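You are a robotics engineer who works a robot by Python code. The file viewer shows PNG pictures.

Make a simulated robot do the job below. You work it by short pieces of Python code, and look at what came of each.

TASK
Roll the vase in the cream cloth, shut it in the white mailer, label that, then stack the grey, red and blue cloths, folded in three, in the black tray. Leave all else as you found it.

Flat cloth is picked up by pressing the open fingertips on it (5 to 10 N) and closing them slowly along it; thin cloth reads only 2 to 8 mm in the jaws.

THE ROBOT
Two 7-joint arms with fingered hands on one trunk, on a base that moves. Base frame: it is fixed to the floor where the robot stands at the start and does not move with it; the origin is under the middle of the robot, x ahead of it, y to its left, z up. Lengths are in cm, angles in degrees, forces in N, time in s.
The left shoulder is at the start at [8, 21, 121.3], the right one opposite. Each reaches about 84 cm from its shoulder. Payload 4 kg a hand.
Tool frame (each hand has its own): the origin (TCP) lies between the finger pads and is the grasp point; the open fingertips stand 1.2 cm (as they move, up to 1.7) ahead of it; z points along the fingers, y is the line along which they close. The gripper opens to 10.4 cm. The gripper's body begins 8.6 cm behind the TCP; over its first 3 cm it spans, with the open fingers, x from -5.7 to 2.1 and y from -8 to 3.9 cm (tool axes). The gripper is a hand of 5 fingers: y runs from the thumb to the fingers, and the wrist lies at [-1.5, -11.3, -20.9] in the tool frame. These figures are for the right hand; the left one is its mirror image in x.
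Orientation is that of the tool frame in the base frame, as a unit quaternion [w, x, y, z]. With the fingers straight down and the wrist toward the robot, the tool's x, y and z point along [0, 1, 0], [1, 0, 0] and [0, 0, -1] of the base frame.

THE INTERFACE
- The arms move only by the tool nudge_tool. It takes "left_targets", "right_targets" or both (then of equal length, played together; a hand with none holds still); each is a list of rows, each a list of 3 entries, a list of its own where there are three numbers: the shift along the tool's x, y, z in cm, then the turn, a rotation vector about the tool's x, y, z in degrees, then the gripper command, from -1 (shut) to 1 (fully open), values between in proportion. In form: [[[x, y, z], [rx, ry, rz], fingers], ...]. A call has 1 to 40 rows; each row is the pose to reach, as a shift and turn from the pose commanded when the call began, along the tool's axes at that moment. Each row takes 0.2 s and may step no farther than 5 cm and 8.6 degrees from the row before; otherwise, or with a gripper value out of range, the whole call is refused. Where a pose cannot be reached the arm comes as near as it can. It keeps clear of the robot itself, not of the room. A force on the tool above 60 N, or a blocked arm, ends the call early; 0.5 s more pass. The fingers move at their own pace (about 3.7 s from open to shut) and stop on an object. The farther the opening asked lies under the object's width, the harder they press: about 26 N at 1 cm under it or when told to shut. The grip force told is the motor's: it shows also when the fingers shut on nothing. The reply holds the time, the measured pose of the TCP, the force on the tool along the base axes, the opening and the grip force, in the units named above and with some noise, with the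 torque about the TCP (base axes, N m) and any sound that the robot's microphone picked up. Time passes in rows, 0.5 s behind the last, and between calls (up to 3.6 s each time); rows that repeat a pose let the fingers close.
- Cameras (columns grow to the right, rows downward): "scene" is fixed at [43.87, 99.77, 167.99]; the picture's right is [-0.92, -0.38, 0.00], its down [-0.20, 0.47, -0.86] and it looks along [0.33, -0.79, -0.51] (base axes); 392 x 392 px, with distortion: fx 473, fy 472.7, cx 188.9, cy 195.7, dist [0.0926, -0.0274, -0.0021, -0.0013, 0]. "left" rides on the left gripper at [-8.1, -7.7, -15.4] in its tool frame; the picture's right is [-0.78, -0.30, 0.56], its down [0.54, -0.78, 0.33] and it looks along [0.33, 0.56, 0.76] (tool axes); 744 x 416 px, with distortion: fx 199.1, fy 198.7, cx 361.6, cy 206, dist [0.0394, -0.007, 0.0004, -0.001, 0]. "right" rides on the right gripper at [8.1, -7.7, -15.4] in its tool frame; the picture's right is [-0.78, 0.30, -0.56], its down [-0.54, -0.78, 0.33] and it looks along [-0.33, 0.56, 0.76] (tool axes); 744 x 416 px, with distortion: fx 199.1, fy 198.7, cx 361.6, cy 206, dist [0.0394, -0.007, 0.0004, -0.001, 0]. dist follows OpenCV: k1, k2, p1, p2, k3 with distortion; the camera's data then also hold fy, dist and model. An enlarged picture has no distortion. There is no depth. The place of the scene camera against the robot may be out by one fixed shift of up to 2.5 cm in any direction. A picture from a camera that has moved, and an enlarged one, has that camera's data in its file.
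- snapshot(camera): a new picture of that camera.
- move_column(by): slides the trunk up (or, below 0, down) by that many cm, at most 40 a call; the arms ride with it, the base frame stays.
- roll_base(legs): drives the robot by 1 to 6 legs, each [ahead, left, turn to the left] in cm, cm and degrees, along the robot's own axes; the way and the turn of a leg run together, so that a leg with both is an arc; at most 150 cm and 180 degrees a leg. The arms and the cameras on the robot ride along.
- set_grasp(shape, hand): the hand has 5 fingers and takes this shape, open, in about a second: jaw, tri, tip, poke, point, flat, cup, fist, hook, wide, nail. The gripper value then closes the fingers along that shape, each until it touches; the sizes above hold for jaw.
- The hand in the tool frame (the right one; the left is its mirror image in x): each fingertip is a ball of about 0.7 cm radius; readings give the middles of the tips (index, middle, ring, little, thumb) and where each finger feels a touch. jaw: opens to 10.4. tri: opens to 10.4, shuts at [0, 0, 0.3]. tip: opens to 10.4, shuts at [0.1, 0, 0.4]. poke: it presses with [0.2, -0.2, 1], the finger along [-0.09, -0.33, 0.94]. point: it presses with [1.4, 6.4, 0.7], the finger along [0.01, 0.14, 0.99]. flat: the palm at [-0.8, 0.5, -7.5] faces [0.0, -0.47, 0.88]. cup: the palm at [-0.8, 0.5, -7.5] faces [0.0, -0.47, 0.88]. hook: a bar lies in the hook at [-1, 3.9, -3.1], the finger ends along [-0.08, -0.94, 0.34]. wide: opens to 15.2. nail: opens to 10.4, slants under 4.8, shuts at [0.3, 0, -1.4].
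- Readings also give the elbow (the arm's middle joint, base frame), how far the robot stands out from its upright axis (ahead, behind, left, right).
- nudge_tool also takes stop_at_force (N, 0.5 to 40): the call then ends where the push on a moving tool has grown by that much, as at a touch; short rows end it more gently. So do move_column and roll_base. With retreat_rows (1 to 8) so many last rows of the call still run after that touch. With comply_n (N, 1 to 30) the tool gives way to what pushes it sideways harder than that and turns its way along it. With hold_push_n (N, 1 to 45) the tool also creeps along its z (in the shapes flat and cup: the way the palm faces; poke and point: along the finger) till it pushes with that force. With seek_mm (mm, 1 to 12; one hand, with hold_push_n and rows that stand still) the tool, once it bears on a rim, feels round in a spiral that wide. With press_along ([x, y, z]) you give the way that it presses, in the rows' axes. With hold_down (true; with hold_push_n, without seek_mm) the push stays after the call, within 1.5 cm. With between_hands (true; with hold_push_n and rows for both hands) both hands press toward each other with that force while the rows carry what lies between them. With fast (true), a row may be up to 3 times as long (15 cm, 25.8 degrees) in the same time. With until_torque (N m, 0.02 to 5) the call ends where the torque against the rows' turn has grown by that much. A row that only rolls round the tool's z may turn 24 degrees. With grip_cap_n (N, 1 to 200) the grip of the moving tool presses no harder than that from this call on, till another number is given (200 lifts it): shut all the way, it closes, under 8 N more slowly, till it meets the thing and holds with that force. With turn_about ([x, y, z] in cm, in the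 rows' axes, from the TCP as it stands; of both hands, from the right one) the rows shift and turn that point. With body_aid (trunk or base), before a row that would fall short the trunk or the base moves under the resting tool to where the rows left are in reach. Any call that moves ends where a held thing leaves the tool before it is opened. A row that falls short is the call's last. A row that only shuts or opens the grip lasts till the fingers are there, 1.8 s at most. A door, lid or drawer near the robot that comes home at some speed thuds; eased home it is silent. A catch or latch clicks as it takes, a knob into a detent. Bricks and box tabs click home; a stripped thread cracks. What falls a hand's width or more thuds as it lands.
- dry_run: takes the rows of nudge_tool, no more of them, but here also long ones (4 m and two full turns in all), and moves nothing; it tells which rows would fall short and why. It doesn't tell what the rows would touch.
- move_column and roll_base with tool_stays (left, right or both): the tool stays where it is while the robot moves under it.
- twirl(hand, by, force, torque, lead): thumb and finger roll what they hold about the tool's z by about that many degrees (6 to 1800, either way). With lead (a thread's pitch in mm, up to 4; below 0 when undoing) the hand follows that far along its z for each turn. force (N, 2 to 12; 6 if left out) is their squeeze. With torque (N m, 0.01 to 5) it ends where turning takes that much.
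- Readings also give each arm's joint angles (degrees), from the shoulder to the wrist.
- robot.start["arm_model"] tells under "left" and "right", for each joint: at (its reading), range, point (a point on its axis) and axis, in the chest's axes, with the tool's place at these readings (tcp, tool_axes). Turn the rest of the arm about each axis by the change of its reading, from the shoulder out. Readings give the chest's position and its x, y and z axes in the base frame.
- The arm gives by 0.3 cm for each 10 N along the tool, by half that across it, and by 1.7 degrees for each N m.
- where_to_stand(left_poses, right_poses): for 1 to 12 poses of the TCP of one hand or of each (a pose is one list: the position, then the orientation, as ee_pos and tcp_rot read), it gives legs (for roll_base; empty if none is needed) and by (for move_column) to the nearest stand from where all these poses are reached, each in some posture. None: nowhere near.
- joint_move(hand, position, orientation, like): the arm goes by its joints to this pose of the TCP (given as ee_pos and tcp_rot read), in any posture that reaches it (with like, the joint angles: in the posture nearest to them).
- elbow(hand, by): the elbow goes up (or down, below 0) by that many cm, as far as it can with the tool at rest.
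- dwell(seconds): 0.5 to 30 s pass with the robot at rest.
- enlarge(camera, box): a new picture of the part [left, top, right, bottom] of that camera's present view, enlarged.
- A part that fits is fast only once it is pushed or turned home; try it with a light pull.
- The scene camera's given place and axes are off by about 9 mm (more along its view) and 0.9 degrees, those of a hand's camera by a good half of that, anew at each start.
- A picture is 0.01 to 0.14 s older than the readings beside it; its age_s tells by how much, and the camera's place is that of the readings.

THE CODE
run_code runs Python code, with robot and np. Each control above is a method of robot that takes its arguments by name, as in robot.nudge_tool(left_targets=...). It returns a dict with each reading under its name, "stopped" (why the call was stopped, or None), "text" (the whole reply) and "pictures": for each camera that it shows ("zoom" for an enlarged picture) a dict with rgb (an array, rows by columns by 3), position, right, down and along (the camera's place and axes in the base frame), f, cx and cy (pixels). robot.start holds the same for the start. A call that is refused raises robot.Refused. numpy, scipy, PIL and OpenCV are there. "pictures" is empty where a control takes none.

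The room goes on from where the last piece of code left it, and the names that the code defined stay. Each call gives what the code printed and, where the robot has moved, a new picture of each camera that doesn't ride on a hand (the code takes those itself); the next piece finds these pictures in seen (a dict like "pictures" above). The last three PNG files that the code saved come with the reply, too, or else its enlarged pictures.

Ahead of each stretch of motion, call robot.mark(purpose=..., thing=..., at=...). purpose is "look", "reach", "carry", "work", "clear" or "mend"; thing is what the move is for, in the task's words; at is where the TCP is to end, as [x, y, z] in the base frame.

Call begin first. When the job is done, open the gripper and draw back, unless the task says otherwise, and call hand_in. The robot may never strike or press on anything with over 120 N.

Request:
begin()

```text
The code runs in /workdir/runs/start0.
time_s: 0.0
left_ee_pos: [46.87, 17.84, 101.58]
left_tcp_rot: [-0.001, 0.706, 0.708, 0.001]
left_force: [0.0, 0.0, 0.0]
left_moment: [0.0, 0.0, 0.0]
left_finger_gap: 10.36
left_finger_force: 0.1
left_shape: jaw
left_fingertips: [[-0.59, 5.83, 0.38], [1.01, 5.92, 0.37], [2.81, 5.98, -0.03], [4.31, 5.72, -1.96], [0.03, -5.88, 0.16]]
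left_joint angles: [-54.6, 58.8, 64.9, 118.3, -42.1, -97.5, -39.8]
left_elbow: [21.1, -0.6, 105.1]
right_ee_pos: [45.57, -22.07, 94.53]
right_tcp_rot: [0.0, 0.707, 0.707, 0.0]
right_force: [0.0, 0.0, 0.0]
right_moment: [0.0, 0.0, 0.0]
right_finger_gap: 10.36
right_finger_force: 0.0
right_shape: jaw
right_fingertips: [[0.59, 5.72, 0.34], [-1.04, 5.91, 0.4], [-2.82, 5.91, -0.05], [-4.33, 5.74, -1.94], [0.02, -5.83, 0.2]]
right_joint angles: [2.7, 17.8, 3.2, 119.6, 2.7, -100.4, -4.7]
right_elbow: [15.2, -21.2, 92.1]
trunk travel left (down, up): [-58.8, 25.2]
robot x, y, heading: [0.28, 0.03, 0.0]
stands out: [54.0, 27.0, 30.0, 28.0]
chest position: [0.27, -0.07, 121.31]
chest axes: [[1.0, 0.0, -0.0022], [0.0, 1.0, 0.0005], [0.0022, -0.0005, 1.0]]
at 0 s; pictures: scene
```

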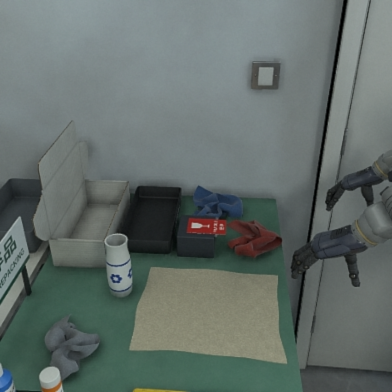

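```python
from PIL import Image
import os, json
print({k:(v if k not in('pictures','arm_model','text') else '') for k,v in robot.start.items()})
print(robot.start['arm_model'])
def save(p,name,scale=1):
    im=Image.fromarray(p['rgb'])
    if scale!=1: im=im.resize((int(im.width*scale),int(im.height*scale)),Image.LANCZOS)
    im.save(name)
def pic(r):
    return list(r['pictures'].values())[0]
r=robot.snapshot(camera='left'); save(pic(r),'l.png',1.5)
r=robot.snapshot(camera='right'); save(pic(r),'r.png',1.5)
r=robot.enlarge(camera='scene',box=[0,100,300,392]); z=pic(r); save(z,'z.png'); print({k:v for k,v in z.items() if k!='rgb'}, z['rgb'].shape)
print({k:v for k,v in robot.start['pictures']['scene'].items() if k!='rgb'})
```

```text
{'stopped': None, 'text': '', 'time_s': 0.0, 'left_ee_pos': [46.87, 17.84, 101.58], 'left_tcp_rot': [-0.001, 0.706, 0.708, 0.001], 'left_force': [0.0, 0.0, 0.0], 'left_moment': [0.0, 0.0, 0.0], 'left_finger_gap': 10.36, 'left_finger_force': 0.1, 'left_shape': 'jaw', 'left_fingertips': [[-0.59, 5.83, 0.38], [1.01, 5.92, 0.37], [2.81, 5.98, -0.03], [4.31, 5.72, -1.96], [0.03, -5.88, 0.16]], 'left_joint angles': [-54.6, 58.8, 64.9, 118.3, -42.1, -97.5, -39.8], 'left_elbow': [21.1, -0.6, 105.1], 'right_ee_pos': [45.57, -22.07, 94.53], 'right_tcp_rot': [0.0, 0.707, 0.707, 0.0], 'right_force': [0.0, 0.0, 0.0], 'right_moment': [0.0, 0.0, 0.0], 'right_finger_gap': 10.36, 'right_finger_force': 0.0, 'right_shape': 'jaw', 'right_fingertips': [[0.59, 5.72, 0.34], [-1.04, 5.91, 0.4], [-2.82, 5.91, -0.05], [-4.33, 5.74, -1.94], [0.02, -5.83, 0.2]], 'right_joint angles': [2.7, 17.8, 3.2, 119.6, 2.7, -100.4, -4.7], 'right_elbow': [15.2, -21.2, 92.1], 'trunk travel left (down, up)': [-58.8, 25.2], 'robot x, y, heading': [0.28, 0.03, 0.0], 'stands out': [54.0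, 27.0, 30.0, 28.0], 'chest position': [0.27, -0.07, 121.31], 'chest axes': [[1.0, 0.0, -0.0022], [0.0, 1.0, 0.0005], [0.0022, -0.0005, 1.0]], 'pictures': '', 'arm_model': ''}
{'left': {'at': [-54.63, 58.82, 64.9, 118.31, -42.1, -97.48, -39.78], 'range': [[-107.0, 107.0], [-66.0, 124.0], [-147.0, 147.0], [2.0, 147.0], [-164.0, 164.0], [-115.0, 115.0], [-172.0, 172.0]], 'point': [[7.72, 21.07, 7.02], [7.73, 21.07, 0.02], [12.2, 14.78, -4.63], [20.89, -0.56, -16.2], [24.25, 6.44, -10.21], [34.98, 19.39, 1.34], [39.21, 19.41, -4.24]], 'axis': [[-0.0022, 0.0005, 1.0], [-0.8155, -0.5788, -0.0015], [-0.4963, 0.6979, 0.5163], [-0.0762, -0.6274, 0.7749], [-0.5259, -0.635, -0.5659], [0.5114, -0.7677, 0.3862], [-0.6054, -0.0029, 0.7959]], 'slides': [False, False, False, False, False, False, False], 'tcp': [46.42, 17.95, -19.54], 'tool_axes': [[-0.0028, 1.0, 0.0015], [1.0, 0.0028, 0.0045], [0.0045, 0.0016, -1.0]]}, 'right': {'at': [2.73, 17.77, 3.17, 119.58, 2.73, -100.4, -4.7], 'range': [[-107.0, 107.0], [-66.0, 124.0], [-147.0, 147.0], [2.0, 147.0], [-164.0, 164.0], [-115.0, 115.0], [-172.0, 172.0]], 'point': [[7.72, -20.93, 7.04], [7.73, -20.93, 0.04], [10.5, -21.07, -8.53], [15.05, -21.19, -29.12], [20.03, -21.83, -20.7], [33.73, -23.45, -5.67], [37.96, -23.46, -11.25]], 'axis': [[0.0022, -0.0005, -1.0], [-0.0477, -0.9989, 0.0004], [0.3069, -0.0151, -0.9516], [-0.1001, -0.9948, -0.0165], [0.6716, -0.0798, 0.7366], [-0.0651, -0.9967, -0.0487], [0.6048, -0.0006, -0.7964]], 'slides': [False, False, False, False, False, False, False], 'tcp': [45.15, -21.97, -26.55], 'tool_axes': [[-0.0003, 1.0, -0.0009], [1.0, 0.0003, 0.0037], [0.0037, -0.0009, -1.0]]}}
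{'position': array([ 43.87,  99.77, 167.99]), 'right': array([-0.9231, -0.3845,  0.    ]), 'down': array([-0.1966,  0.472 , -0.8594]), 'along': array([ 0.3304, -0.7933, -0.5113]), 'f': 625.2, 'cx': 245.8, 'cy': 130.7, 'age_s': 0.038} (392, 392, 3)
{'position': array([ 43.87,  99.77, 167.99]), 'right': array([-0.9231, -0.3845,  0.    ]), 'down': array([-0.1966,  0.472 , -0.8594]), 'along': array([ 0.3304, -0.7933, -0.5113]), 'f': 473.0, 'cx': 188.9, 'cy': 195.7, 'fy': 472.7, 'dist': array([ 0.0926, -0.0274, -0.0021, -0.0013,  0.    ]), 'model': 'radial', 'age_s': 0.038}
at 0 s; pictures: l.png, r.png, z.png
```

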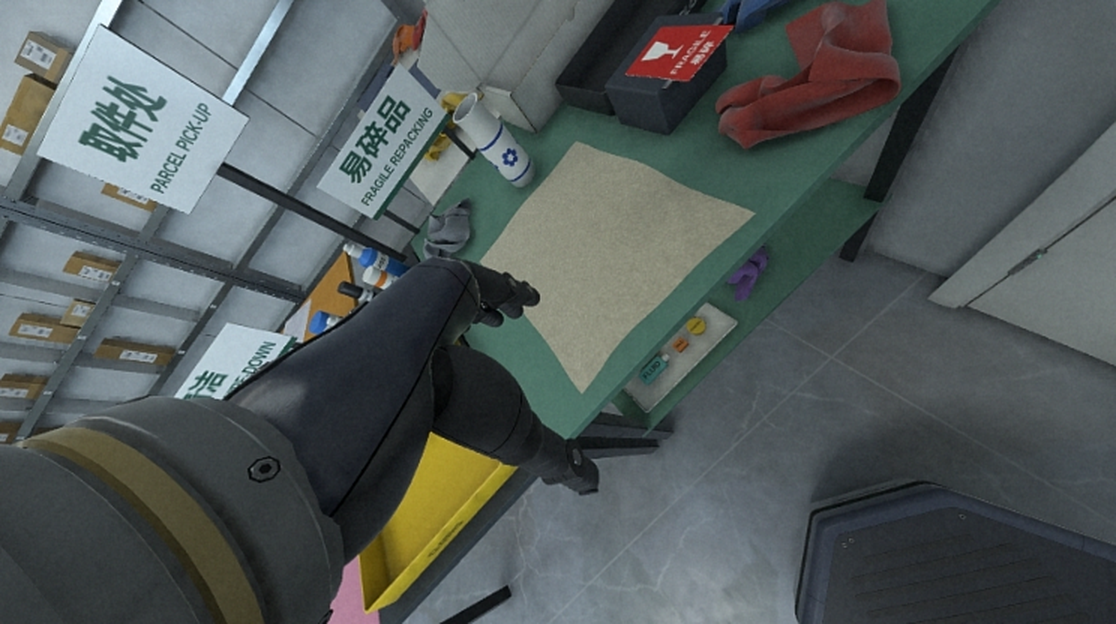

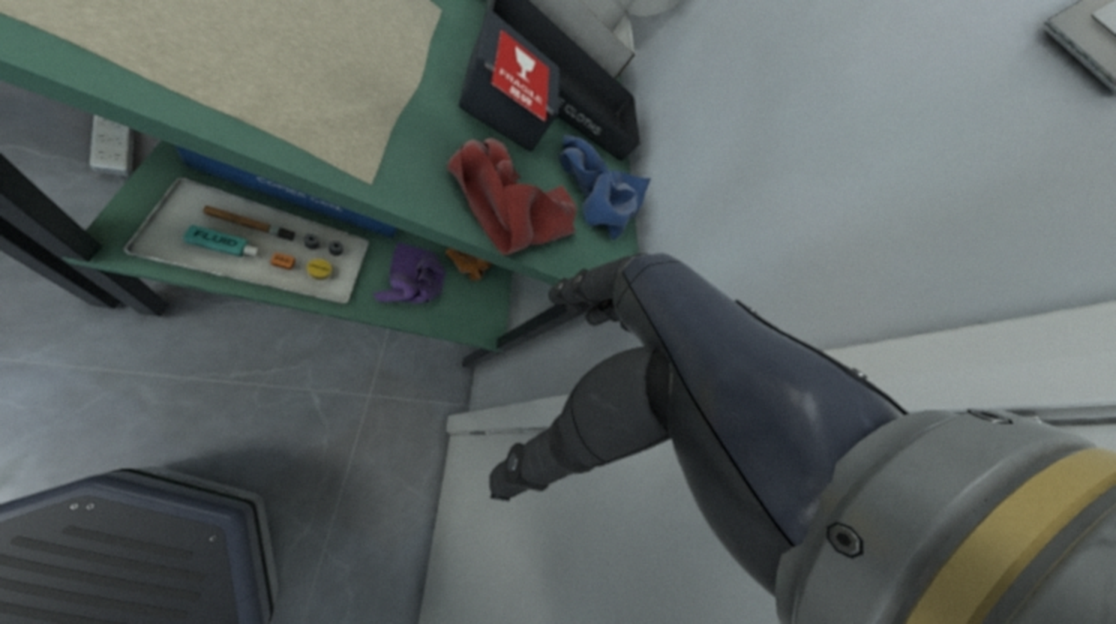

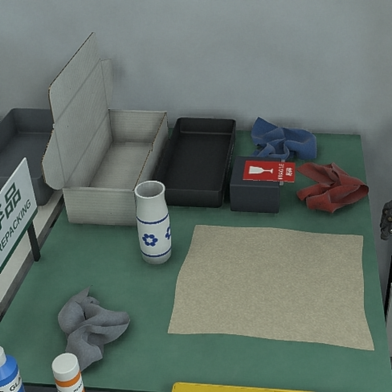

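```python
import cv2
from scipy.spatial.transform import Rotation as Rot
def zoom(cam,box,name=None,scale=2):
    r=robot.enlarge(camera=cam,box=list(box)); z=pic(r)
    if name: save(z,name,scale)
    return z
Z1=zoom('scene',[20,110,180,270],'z1.png',2.5)
Z2=zoom('scene',[160,160,300,300],'z2.png',2.5)
Z3=zoom('scene',[20,222,190,392],'z3.png',2.5)
```

```text
at 0 s; pictures: z1.png, z2.png, z3.png
```

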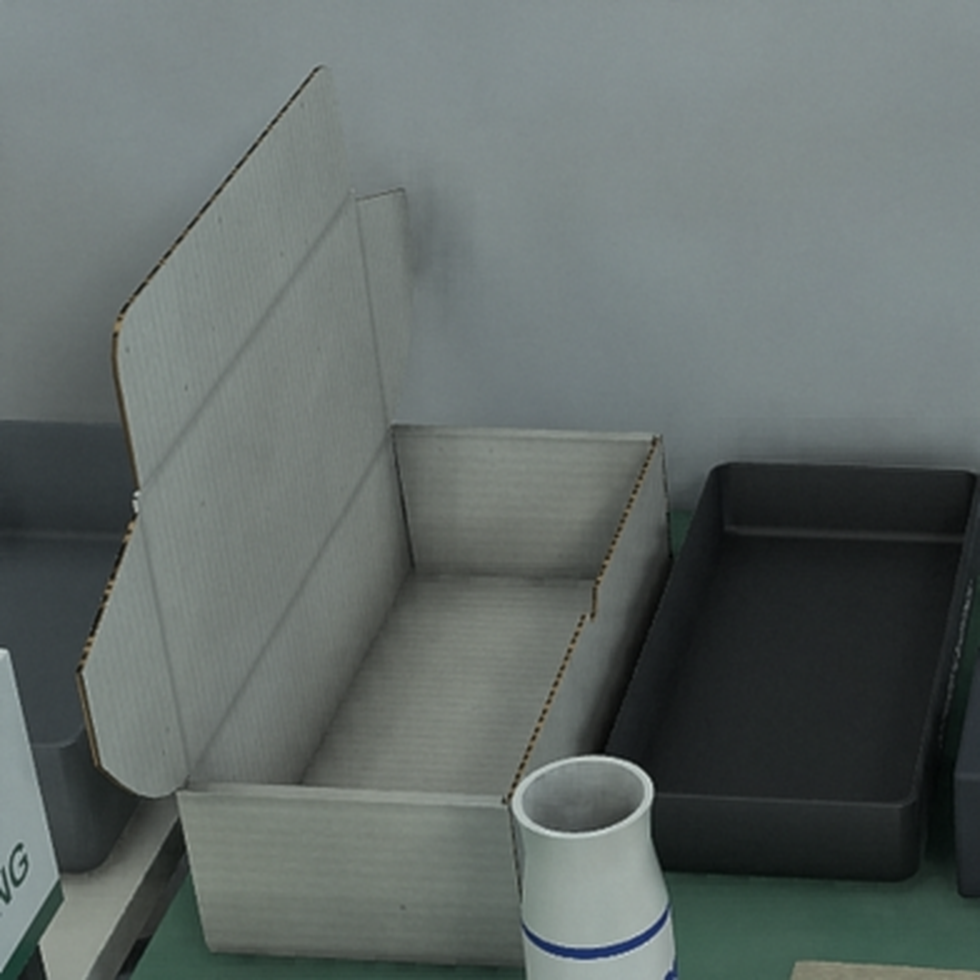

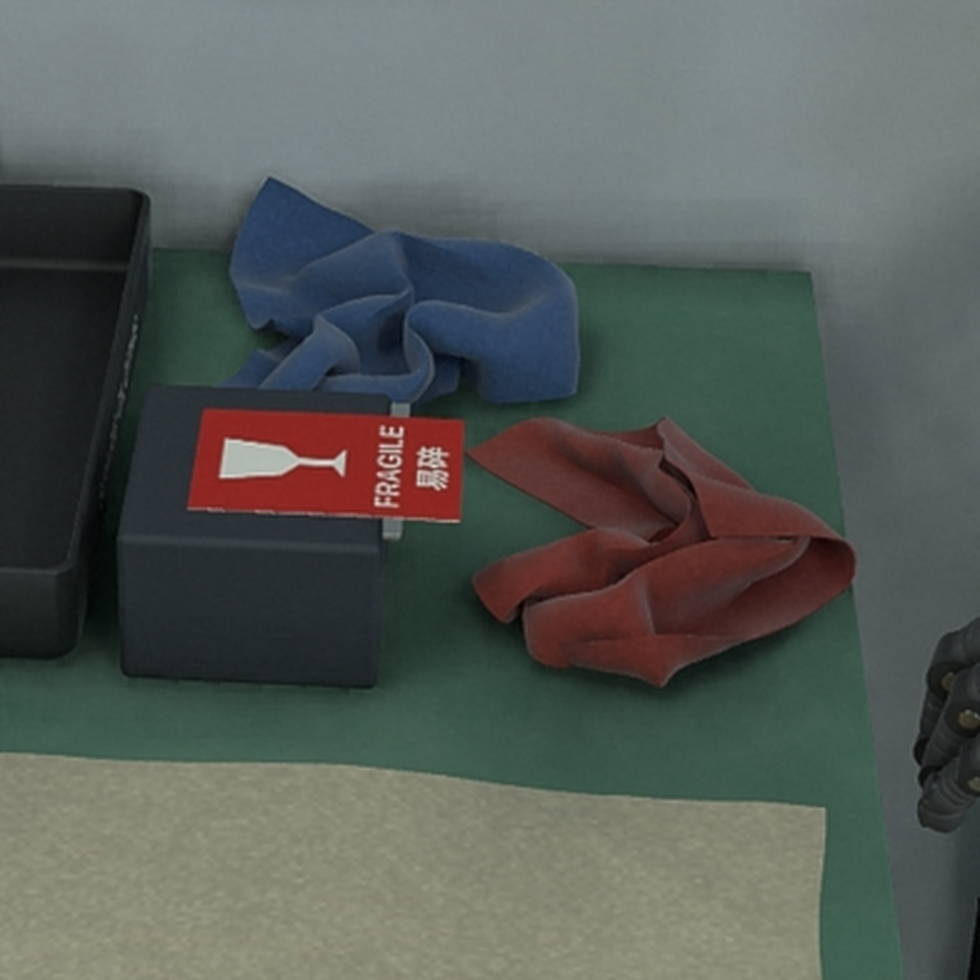

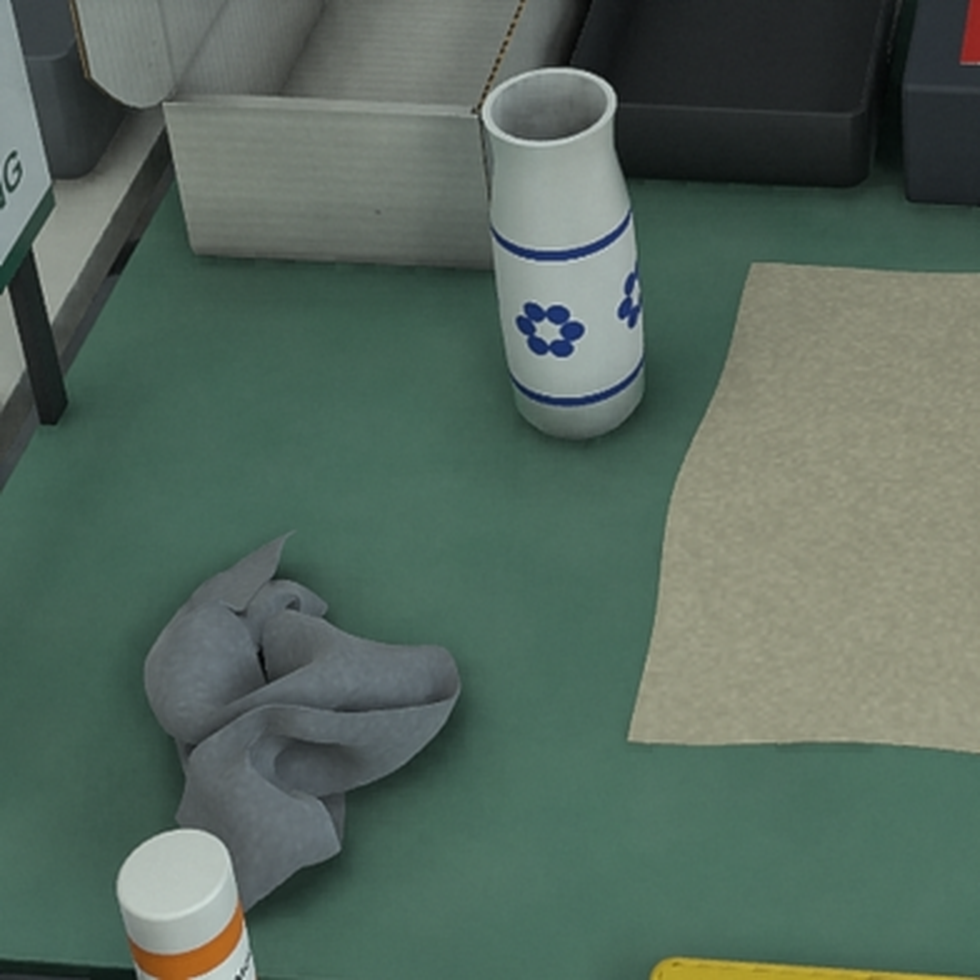

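```python
def K_of(p):
    return np.array([[p['f'],0,p['cx']],[0,p.get('fy',p['f']),p['cy']],[0,0,1.]]), np.array(p.get('dist',np.zeros(5)),float)
def Rc(p): return np.stack([p['right'],p['down'],p['along']],1)
def ray(p,u,v):
    K,d=K_of(p)
    xy=cv2.undistortPointsIter(np.array([[[u,v]]],float),K,d,None,None,(cv2.TERM_CRITERIA_COUNT|cv2.TERM_CRITERIA_EPS,100,1e-9))[0,0]
    w=Rc(p)@np.array([xy[0],xy[1],1.]); return np.array(p['position'],float), w/np.linalg.norm(w)
def onz(p,u,v,z):
    o,w=ray(p,u,v); return o+w*(z-o[2])/w[2]
def onplane(p,u,v,axis,val):
    o,w=ray(p,u,v); return o+w*(val-o[axis])/w[axis]
def proj(p,X):
    X=np.atleast_2d(np.array(X,float)); K,d=K_of(p)
    c=(X-p['position'])@Rc(p)
    uv,_=cv2.projectPoints(c,np.zeros(3),np.zeros(3),K,d); return uv[:,0,:]
def tri(*obs):
    A=np.zeros((3,3));b=np.zeros(3);rs=[]
    for p,u,v in obs:
        o,w=ray(p,u,v); M=np.eye(3)-np.outer(w,w); A+=M;b+=M@o;rs.append((o,w))
    X=np.linalg.solve(A,b)
    return X.round(2),[round(float(np.linalg.norm(np.cross(X-o,w))),2) for o,w in rs]
L0=pic(robot.snapshot(camera='left')); R0=pic(robot.snapshot(camera='right')); S0=pic(robot.snapshot(camera='scene'))
ZL=zoom('left',[280,0,620,340],'zl.png',1.5); print(ZL['rgb'].shape)
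ZR=zoom('right',[220,0,450,200],'zr.png',1.5); print(ZR['rgb'].shape)
ZS=zoom('scene',[100,170,322,392],'zs.png',2.5)
```

```text
(417, 744, 3)
(417, 744, 3)
at 0 s; pictures: zl.png, zr.png, zs.png
```

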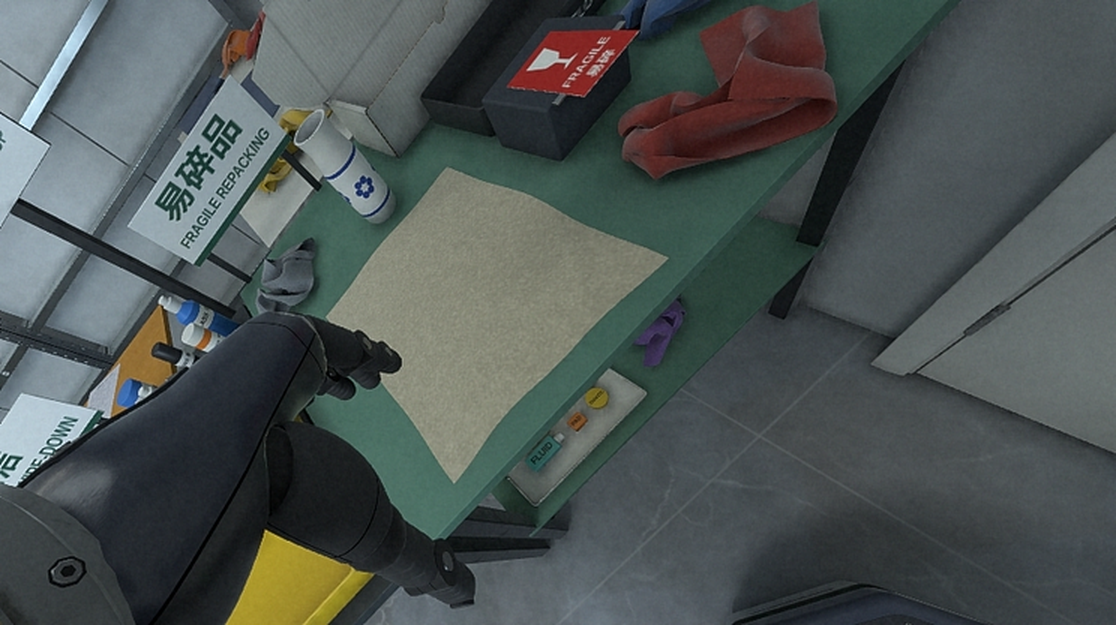

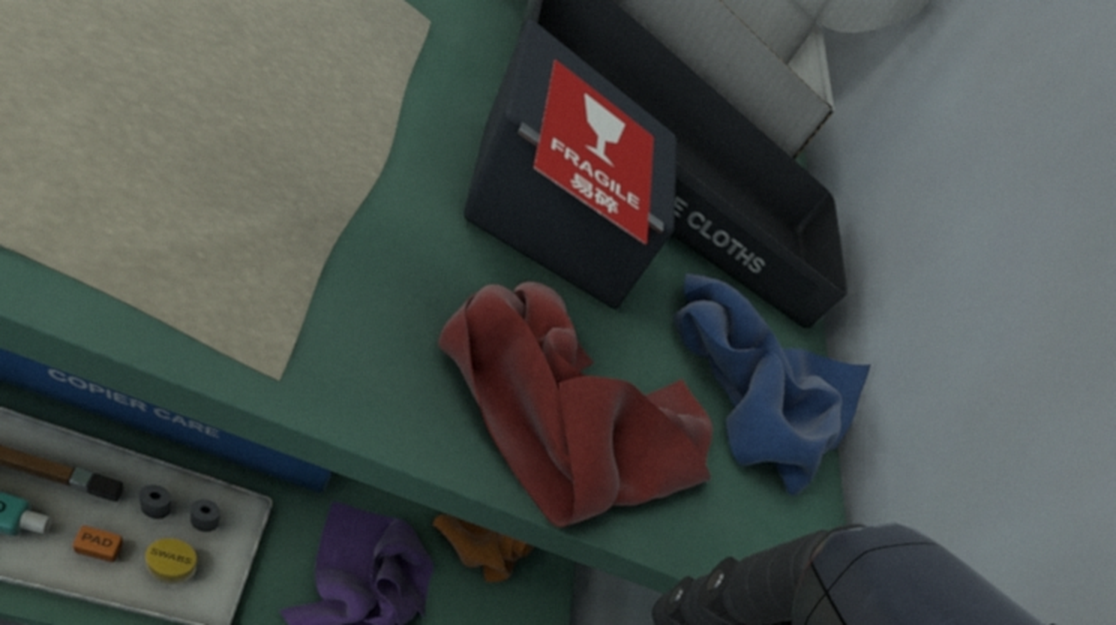

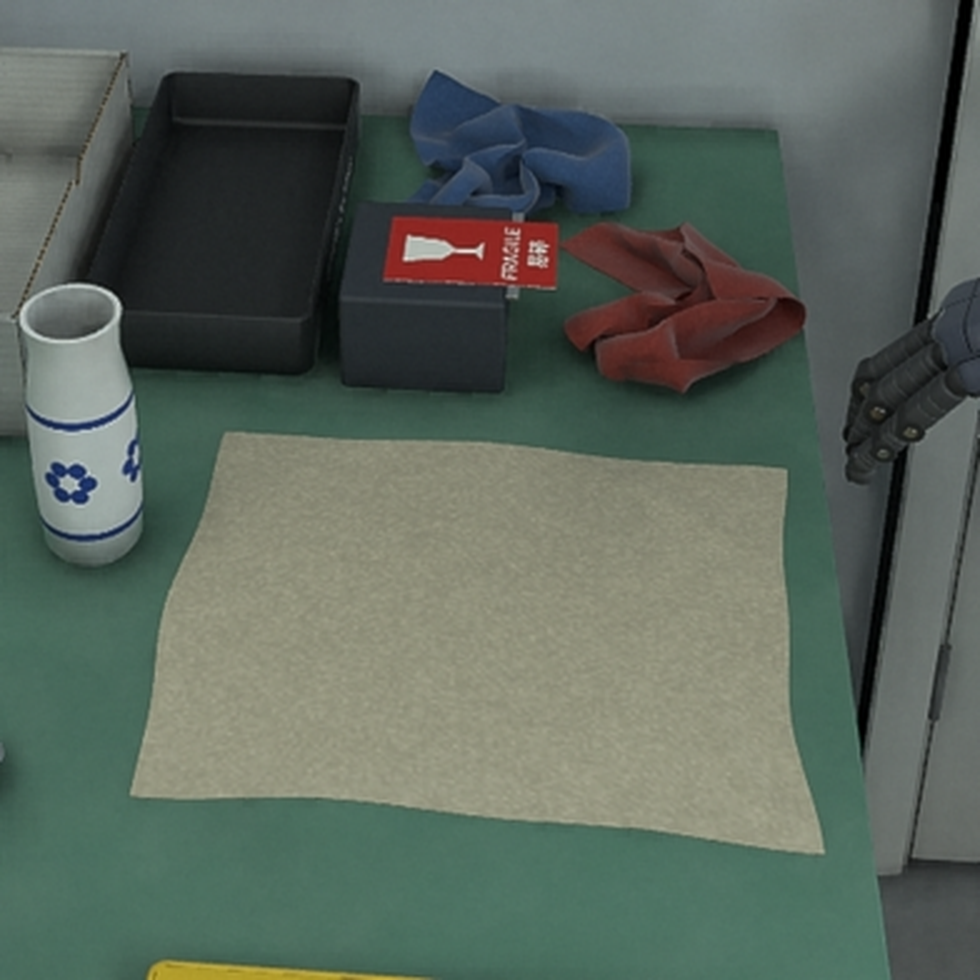

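```python
def o(p,u,v,s): return (p,(u+.5)/s-.5,(v+.5)/s-.5)
pts={'A':[(668,258),(280,379),(787,468)],'B':[(447,167),(431,21),(225,433)],'C':[(454,483),None,(825,853)],
'lnl':[(585,98),(534,167),(557,289)],'lnr':[(638,31),(646,242),(558,223)],'lfl':[(507,86),(555,60),(384,280)],'lfr':[(549,31),(655,137),(393,217)]}
for k,(a,b,c) in pts.items():
    print(k, 'LR',tri(o(ZL,*a,1.5),o(ZR,*b,1.5)) if b else None,'LS',tri(o(ZL,*a,1.5),o(ZS,*c,2.5)),'RS',tri(o(ZR,*b,1.5),o(ZS,*c,2.5)) if b else None)
```

```text
A LR (array([60.45, -3.59, 79.99]), [0.12, 0.12]) LS (array([59.81, -3.15, 81.83]), [0.51, 0.51]) RS (array([60.05, -4.06, 81.24]), [0.34, 0.34])
B LR (array([94.76,  6.82, 80.48]), [0.4, 0.4]) LS (array([94.18,  6.71, 81.05]), [0.6, 0.6]) RS (array([94.44,  6.4 , 81.25]), [0.18, 0.18])
C LR None LS (array([51.13, 24.55, 81.34]), [0.41, 0.41]) RS None
lnl LR (array([77.19, -6.81, 87.54]), [0.38, 0.38]) LS (array([76.57, -6.69, 88.3 ]), [0.66, 0.66]) RS (array([76.81, -7.15, 88.43]), [0.25, 0.25])
lnr LR (array([ 79.92, -14.04,  87.48]), [0.38, 0.38]) LS (array([ 78.94, -13.64,  88.5 ]), [0.69, 0.69]) RS (array([ 79.19, -14.28,  88.55]), [0.28, 0.28])
lfl LR (array([87.92, -3.32, 87.79]), [0.36, 0.36]) LS (array([87.37, -3.32, 88.34]), [0.6, 0.6]) RS (array([87.56, -3.65, 88.53]), [0.22, 0.22])
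lfr LR (array([ 91.09, -10.58,  87.51]), [0.44, 0.44]) LS (array([ 89.63, -10.15,  88.5 ]), [0.61, 0.61]) RS (array([ 89.96, -10.86,  88.56]), [0.13, 0.13])
at 0 s; pictures: none, as the robot has not moved
```

```python
from PIL import ImageDraw
ZT=81.0
for uv in [(778,130),(885,940),(360,116)]: print(onz(*o(ZS,*uv,2.5),ZT))
for uv in [(958,0),(440,538)]: print('L',onz(*o(ZL,*uv,1.5),80.3))
for uv in [(0,316),(690,574)]: print('R',onz(*o(ZR,*uv,1.5),80.3))
def topview(ps,z,xr,yr,res=10,T=None,name=None,grid=5):
    # image: up=+x, left=+y (in frame T: function mapping to world)
    xs=np.arange(xr[1],xr[0],-1/res); ys=np.arange(yr[1],yr[0],-1/res)
    X,Y=np.meshgrid(xs,ys,indexing='ij'); P=np.stack([X,Y,np.full_like(X,z)],-1).reshape(-1,3)
    if T is not None: P=T(P)
    out=np.zeros((len(xs),len(ys),3),np.uint8)
    if isinstance(ps,dict): ps=[ps]
    for p in ps:
        K,d=K_of(p); c=(P-p['position'])@Rc(p); ok=c[:,2]>1
        xn=c[:,0]/np.maximum(c[:,2],1e-3); yn=c[:,1]/np.maximum(c[:,2],1e-3); r2=xn**2+yn**2
        ok&=r2<5
        f=1+d[0]*r2+d[1]*r2**2
        xd=xn*f+2*d[2]*xn*yn+d[3]*(r2+2*xn**2); yd=yn*f+d[2]*(r2+2*yn**2)+2*d[3]*xn*yn
        u=(K[0,0]*xd+K[0,2]).astype(np.float32); v=(K[1,1]*yd+K[1,2]).astype(np.float32)
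        H,W=p['rgb'].shape[:2]; ok&=(u>=0)&(u<=W-1)&(v>=0)&(v<=H-1)
        im=cv2.remap(np.ascontiguousarray(p['rgb']),u.reshape(X.shape),v.reshape(X.shape),cv2.INTER_CUBIC)
        m=ok.reshape(X.shape); out[m]=im[m]
    im=Image.fromarray(out)
    if grid:
        dr=ImageDraw.Draw(im,'RGBA')
        for x in np.arange(np.ceil(xr[0]/grid)*grid,xr[1],grid):
            r_=(xr[1]-x)*res; dr.line([(0,r_),(im.width,r_)],fill=(255,255,0,60)); dr.text((2,r_-11),'%g'%x,fill=(255,255,0,255))
        for y in np.arange(np.ceil(yr[0]/grid)*grid,yr[1],grid):
            c_=(yr[1]-y)*res; dr.line([(c_,0),(c_,im.height)],fill=(255,255,0,60)); dr.text((c_+2,2),'%g'%y,fill=(255,255,0,255))
    if name: im.save(name)
    return im
topview([S0,Z1,Z2,Z3,ZS],ZT,(35,140),(-45,60),name='top.png')
```

```text
[ 70.83023131 -45.13219151  81.        ]
[47.69322492 28.15844749 81.        ]
[102.63515611 -34.26363984  81.        ]
L [ 65.71903606 -29.57349142  80.3       ]
L [46.7485327  28.69172758 80.3       ]
R [54.87657467  4.5467115  80.3       ]
R [ 66.68127939 -28.48662613  80.3       ]
at 0 s; pictures: top.png
```

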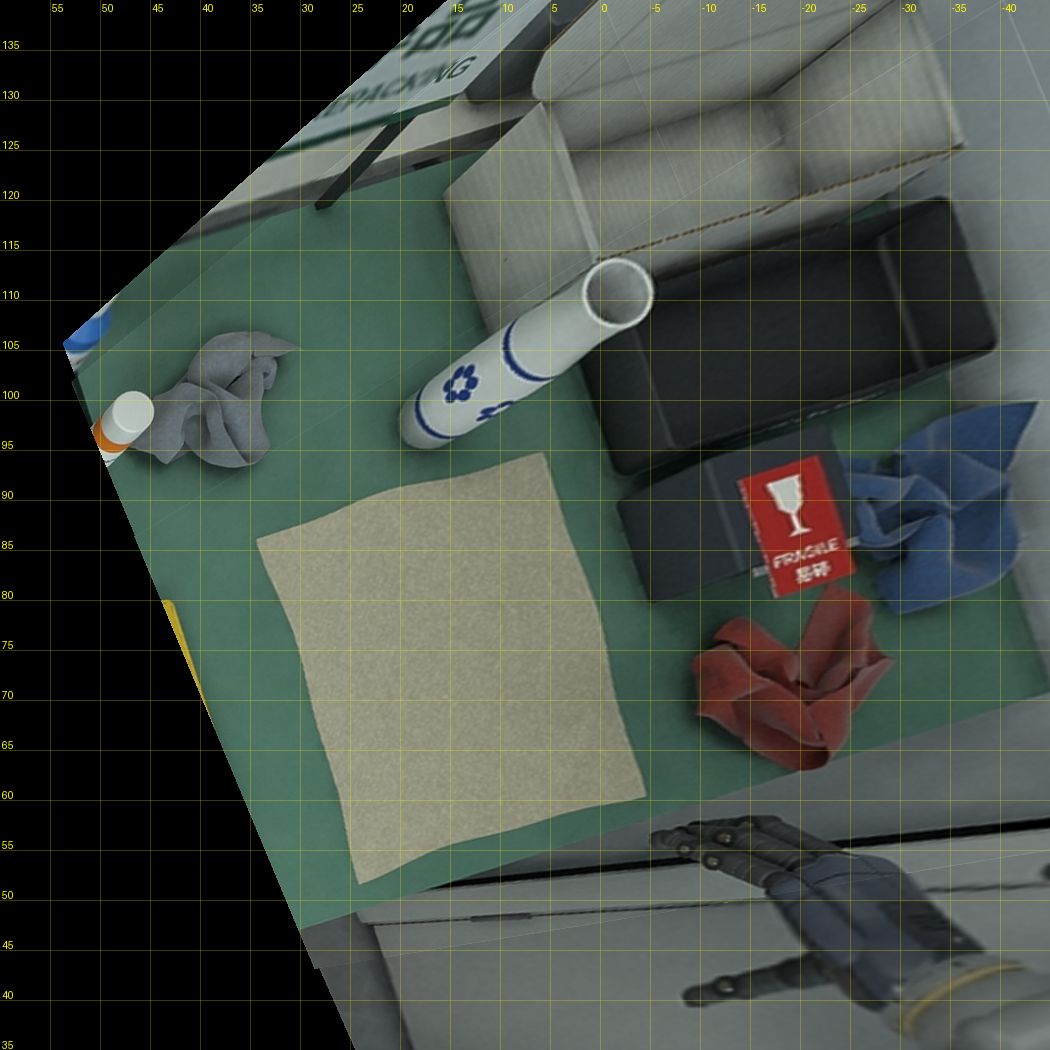

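```python
TH=np.radians(17.5)
RT=np.array([[np.cos(TH),-np.sin(TH),0],[np.sin(TH),np.cos(TH),0],[0,0,1]])
def W(P): return np.array(P,float)@RT.T   # table->world
def Tb(P): return np.array(P,float)@RT    # world->table
np.set_printoptions(precision=2,suppress=True)
topview([S0,Z1,Z2,Z3,ZS],ZT,(45,135),(-75,35),T=W,name='top.png')
topview([L0,ZL],80.3,(45,135),(-75,35),T=W,name='topl.png')
print('box bottom left-far',Tb(onz(*o(Z1,210,950,2.5),ZT)))
for zz in (88,89,90,91):
    print(zz,[Tb(onz(*o(Z1,*uv,2.5),zz)) for uv in [(178,791),(508,800),(660,434),(392,425)]])
for zz in (84,85,86):
    print('tray',zz,[Tb(onz(*o(Z1,*uv,2.5),zz)) for uv in [(917,803),(718,462),(979,470)]])
print('tray bottom',Tb(onz(*o(Z1,917,880,2.5),ZT)))
print('vase top',tri(o(Z3,549,105,2.5),o(ZL,311,127,1.5)))
```

```text
box bottom left-far [119.77 -21.28  81.  ]
88 [array([121.26, -24.19,  88.  ]), array([105.74, -24.87,  88.  ]), array([105.66, -60.13,  88.  ]), array([121.13, -59.81,  88.  ])]
89 [array([120.64, -22.86,  89.  ]), array([105.32, -23.53,  89.  ]), array([105.24, -58.35,  89.  ]), array([120.52, -58.03,  89.  ])]
90 [array([120.02, -21.54,  90.  ]), array([104.89, -22.19,  90.  ]), array([104.81, -56.57,  90.  ]), array([119.9 , -56.26,  90.  ])]
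91 [array([119.4 , -20.21,  91.  ]), array([104.47, -20.86,  91.  ]), array([104.39, -54.8 ,  91.  ]), array([119.29, -54.49,  91.  ])]
tray 84 [array([ 87.53, -31.74,  84.  ]), array([103.29, -64.19,  84.  ]), array([ 87.93, -64.61,  84.  ])]
tray 85 [array([ 87.34, -30.39,  85.  ]), array([102.91, -62.45,  85.  ]), array([ 87.74, -62.86,  85.  ])]
tray 86 [array([ 87.15, -29.03,  86.  ]), array([102.54, -60.71,  86.  ]), array([ 87.54, -61.12,  86.  ])]
tray bottom [ 87.32 -29.54  81.  ]
vase top (array([97.47, 18.26, 97.33]), [0.68, 0.68])
at 0 s; pictures: top.png, topl.png
```

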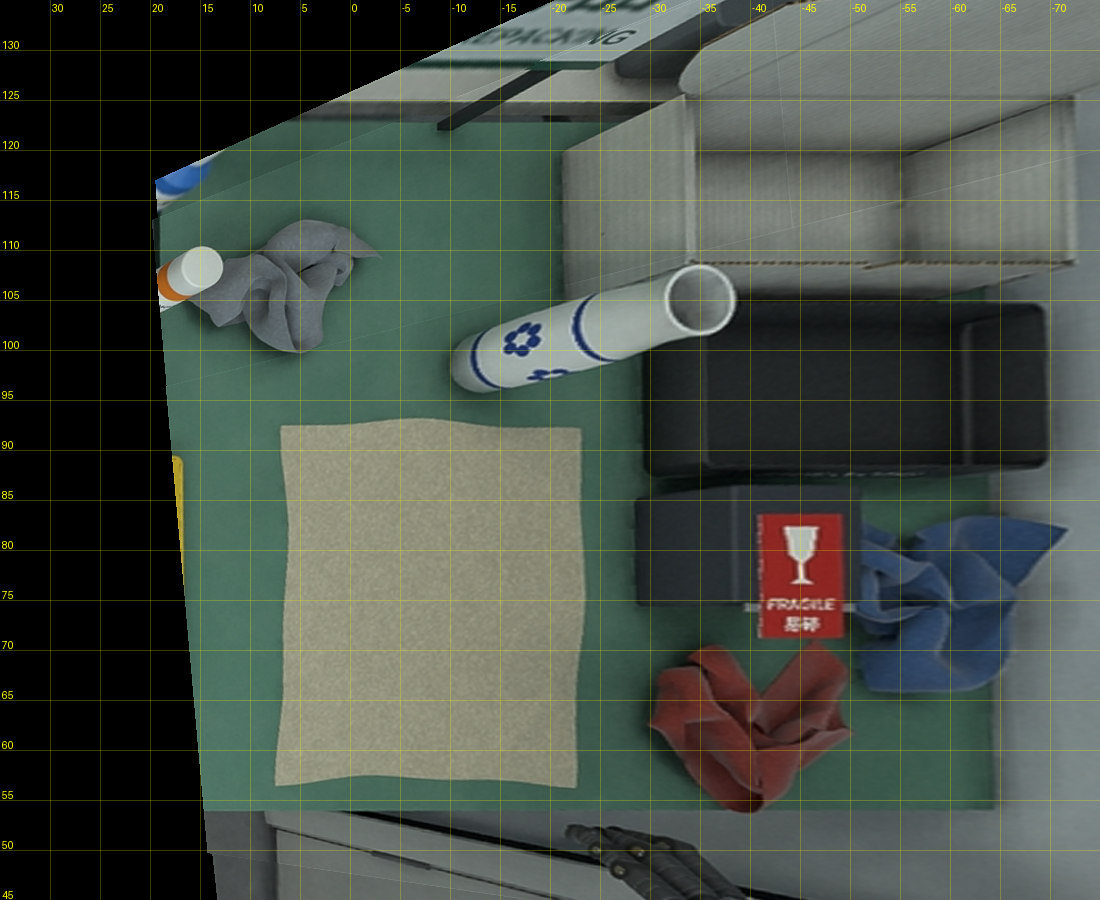

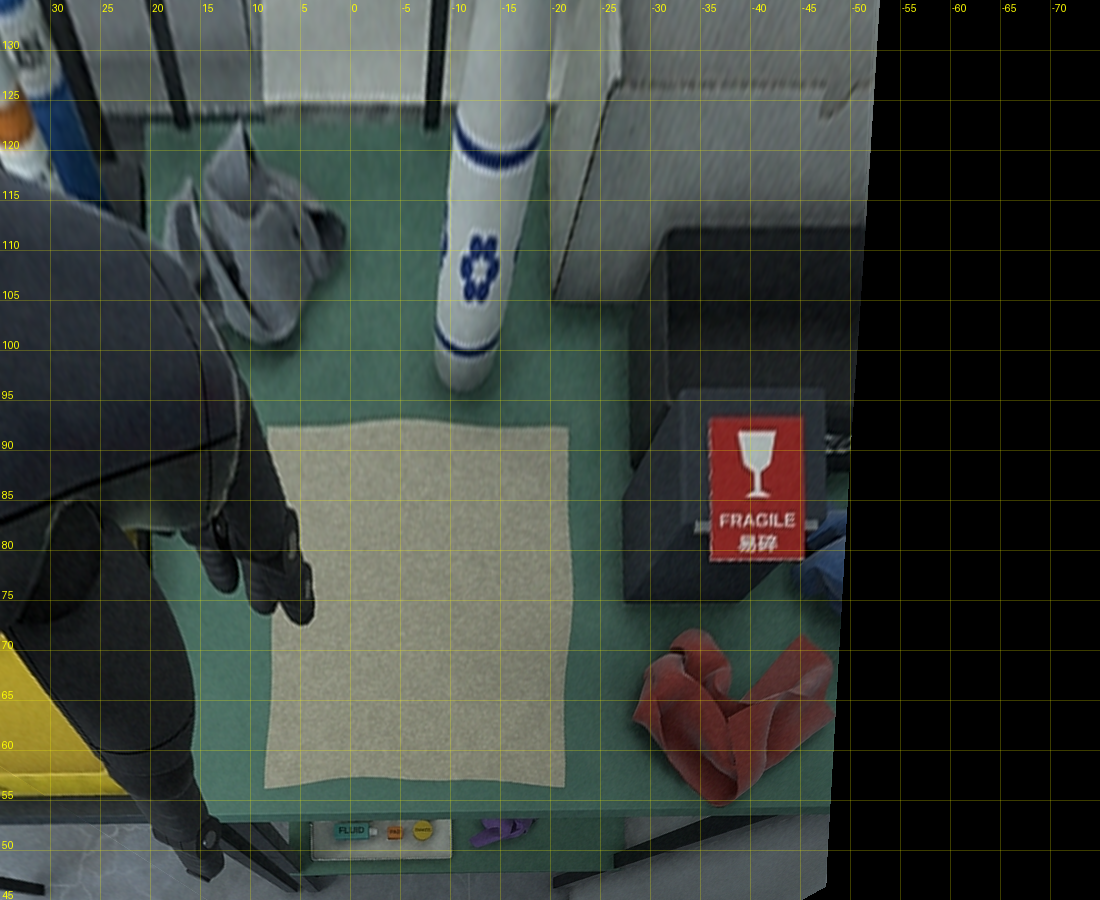

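```python
def tT(*obs):
    X,e=tri(*obs); return Tb(X),e
print('yellow swabs',tT(o(ZL,596,398,1.5),o(ZR,171,557,1.5)))
print('shelf right corner',tT(o(ZL,815,258,1.5),o(R0,497,349,1.5)))
print('shelf left corner',tT(o(ZL,533,537,1.5),o(R0,65,260,1.5)))
print('right leg foot',tT(o(ZL,778,318,1.5),o(R0,466,366,1.5)))
print('door frame foot',tT(o(ZL,871,364,1.5),o(R0,449,433,1.5)),tT(o(ZL,905,375,1.5),o(R0,449,433,1.5)))
for uv in [(801,299),(895,339),(871,364),(905,375),(1115,453),(778,318),(570,520),(550,548)]: print(uv,Tb(onz(*o(ZL,*uv,1.5),0)))
ZL2=zoom('left',[480,260,744,416],'zl.png',1.5)
ZR2=zoom('right',[0,260,264,416],'zr.png',1.5)
```

```text
yellow swabs (array([ 67.76, -13.45,  31.59]), [0.25, 0.25])
shelf right corner (array([ 60.38, -62.35,  22.85]), [1.27, 1.27])
shelf left corner (array([57.25, 17.16, 30.35]), [0.29, 0.29])
right leg foot (array([ 63.16, -66.26, -14.76]), [0.62, 0.62])
door frame foot (array([ 39.63, -67.16, -21.88]), [2.27, 2.27]) (array([ 36.59, -62.14,  -8.12]), [0.26, 0.26])
(801, 299) [ 59.67 -65.06   0.  ]
(895, 339) [ 42.06 -64.26   0.  ]
(871, 364) [ 41.6  -57.47  -0.  ]
(905, 375) [ 36.61 -58.15   0.  ]
(1115, 453) [ 12.07 -59.88  -0.  ]
(778, 318) [ 60.12 -58.76   0.  ]
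(570, 520) [59.52 13.18  0.  ]
(550, 548) [57.95 22.6   0.  ]
at 0 s; pictures: zl.png, zr.png
```

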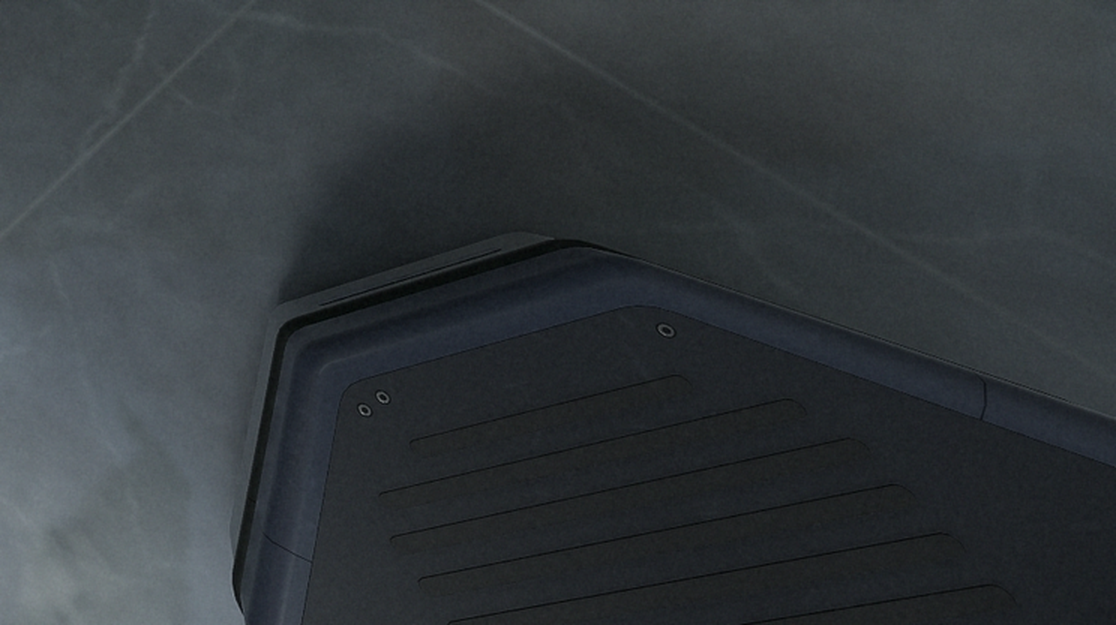

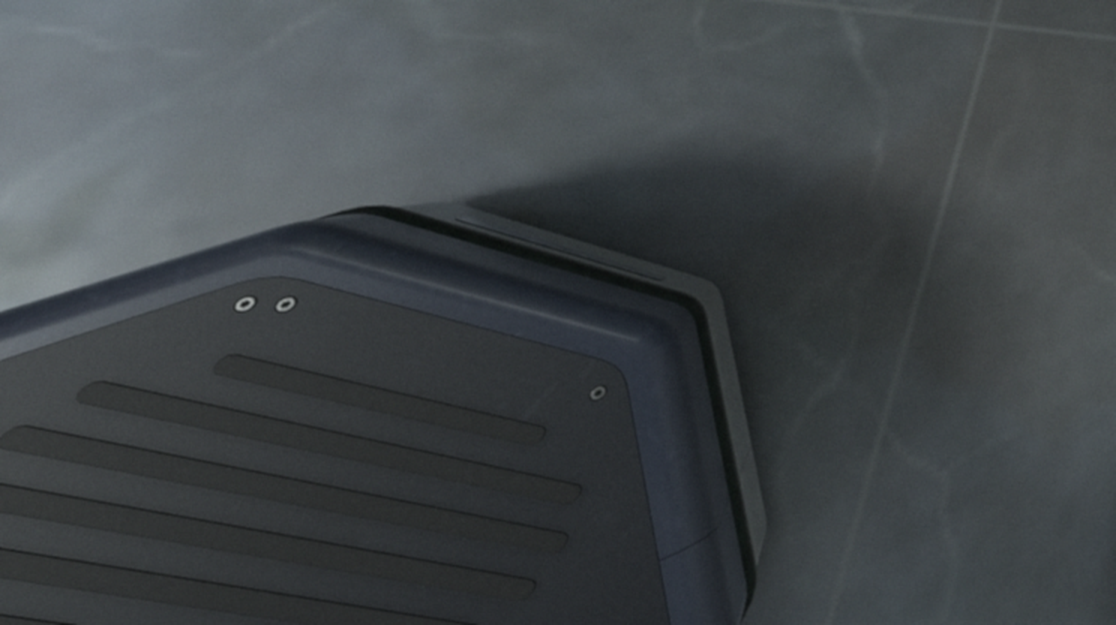

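```python
print(tri(o(ZL2,364,410,1.5),o(ZR2,245,304,1.5)),tri(o(ZL2,383,397,1.5),o(ZR2,286,304,1.5)),tri(o(ZL2,666,330,1.5),o(ZR2,598,393,1.5)))
print(tri(o(ZL2,279,303,1.5),o(ZR2,468,203,1.5)),tri(o(ZL2,514,232,1.5),o(ZR2,718,284,1.5)))
AM=robot.start['arm_model']
def fk(h,q,allp=False):
    m=AM[h]; R=np.eye(3); t=np.zeros(3); P=[];A=[]
    for i in range(7):
        a=np.array(m['axis'][i]); a=a/np.linalg.norm(a); p=np.array(m['point'][i])
        P.append(R@p+t);A.append(R@a)
        Ri=Rot.from_rotvec(a*np.radians(q[i]-m['at'][i])).as_matrix()
        t=t+R@(p-Ri@p); R=R@Ri
    tc=R@np.array(m['tcp'])+t; Rt=R@np.array(m['tool_axes']).T
    return (tc,Rt,np.array(P),np.array(A)) if allp else (tc,Rt)
for h in('left','right'):
    tc,Rt,P,A=fk(h,AM[h]['at'],True); print(tc,Rt); print((P-tc)@Rt); print(np.linalg.norm(P[3]-P[1]),np.linalg.norm(P[5]-P[3]))
    tc,Rt,P,A=fk(h,np.zeros(7),True); print('zero',tc,P,A,Rt)
```

```text
(array([20.18,  9.16, 24.07]), [0.1, 0.1]) (array([20.65,  7.59, 24.26]), [0.11, 0.11]) (array([20.27, -9.02, 23.86]), [0.04, 0.04])
(array([24.05,  9.83, -2.86]), [0.32, 0.32]) (array([ 24.13, -10.26,  -1.35]), [0.2, 0.2])
[ 46.42  17.95 -19.54] [[-0.  1.  0.]
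 [ 1.  0.  0.]
 [ 0.  0. -1.]]
[[  3.27 -38.57 -26.73]
 [  3.26 -38.59 -19.73]
 [ -3.05 -34.16 -15.07]
 [-18.43 -25.57  -3.48]
 [-11.43 -22.16  -9.45]
 [  1.5  -11.34 -20.93]
 [  1.5   -7.14 -15.33]]
30.068769512569016 30.06962254502041
zero [  4.38  19.52 -83.53] [[  7.72  21.07   7.02]
 [  7.73  21.06   0.02]
 [  7.75  21.06  -8.99]
 [  5.8   21.05 -29.99]
 [  7.81  21.05 -39.58]
 [  7.86  21.03 -59.99]
 [  7.87  21.04 -66.99]] [[-0.  0.  1.]
 [-0. -1.  0.]
 [-0.  0.  1.]
 [-0. -1.  0.]
 [-0.  0.  1.]
 [-0. -1.  0.]
 [-0.  0.  1.]] [[-0.   0.8 -0.6]
 [ 1.  -0.  -0. ]
 [-0.  -0.6 -0.8]]
[ 45.15 -21.97 -26.55] [[-0.  1.  0.]
 [ 1.  0. -0.]
 [-0.  0. -1.]]
[[  1.02 -37.31 -33.73]
 [  1.03 -37.32 -26.73]
 [  0.89 -34.58 -18.15]
 [  0.79 -30.11   2.46]
 [  0.14 -25.1   -5.94]
 [ -1.5  -11.34 -20.92]
 [ -1.5   -7.13 -15.33]]
30.065854386662622 30.065802833119225
zero [  4.39 -19.48 -83.5 ] [[  7.72 -20.93   7.04]
 [  7.73 -20.93   0.04]
 [  7.76 -20.94  -8.97]
 [  5.8  -20.95 -29.96]
 [  7.82 -20.96 -39.56]
 [  7.87 -20.96 -59.96]
 [  7.88 -20.97 -66.96]] [[ 0. -0. -1.]
 [-0. -1.  0.]
 [ 0. -0. -1.]
 [ 0. -1.  0.]
 [ 0. -0. -1.]
 [ 0. -1.  0.]
 [ 0. -0. -1.]] [[-0.   0.8 -0.6]
 [ 1.  -0.  -0. ]
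 [-0.  -0.6 -0.8]]
at 0 s; pictures: none, as the robot has not moved
```

```python
def q_of(R):
    q=Rot.from_matrix(R).as_quat(); return [float(q[3]),float(q[0]),float(q[1]),float(q[2])]
def R_of(q): return Rot.from_quat([q[1],q[2],q[3],q[0]]).as_matrix()
RD=np.array([[0,1,0],[1,0,0],[0,0,-1.]])
def rx(a): return Rot.from_euler('x',a,degrees=True).as_matrix()
def ry(a): return Rot.from_euler('y',a,degrees=True).as_matrix()
def rz(a): return Rot.from_euler('z',a,degrees=True).as_matrix()
def ori(yaw=0,pitch=0,roll=0):
    # table frame. pitch>0: fingers point forward; roll>0: fingers point to the left; yaw>0: turn left
    return rz(yaw)@rx(roll)@ry(-pitch)@RD
def wp(p,R): return [float(x) for x in W(p)]+q_of(RT@R)
for lp,rp in [([wp([112,-20,95],ori())],[wp([112,-55,95],ori())]),([wp([122,-20,95],ori())],[wp([122,-50,95],ori())]),(None,[wp([112,-38,85],ori())]),(None,[wp([118,-38,85],ori())]),(None,[wp([124,-38,85],ori())])]:
    kw={}
    if lp: kw['left_poses']=lp
    if rp: kw['right_poses']=rp
    r=robot.where_to_stand(**kw); print(r['text'])
```

```text
legs: [[60.0, -7.5, 0.0]]
by: 0.0
legs: [[60.0, 0.0, 0.0], [0.0, 0.0, 15.0]]
by: 0.0
legs: [[60.0, -7.5, 0.0]]
by: 0.0
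legs: [[60.0, 0.0, 0.0], [0.0, 0.0, 15.0]]
by: 0.0
legs: [[60.0, 0.0, 0.0], [0.0, 0.0, 15.0]]
by: -10.0
at 0 s; pictures: scene
```

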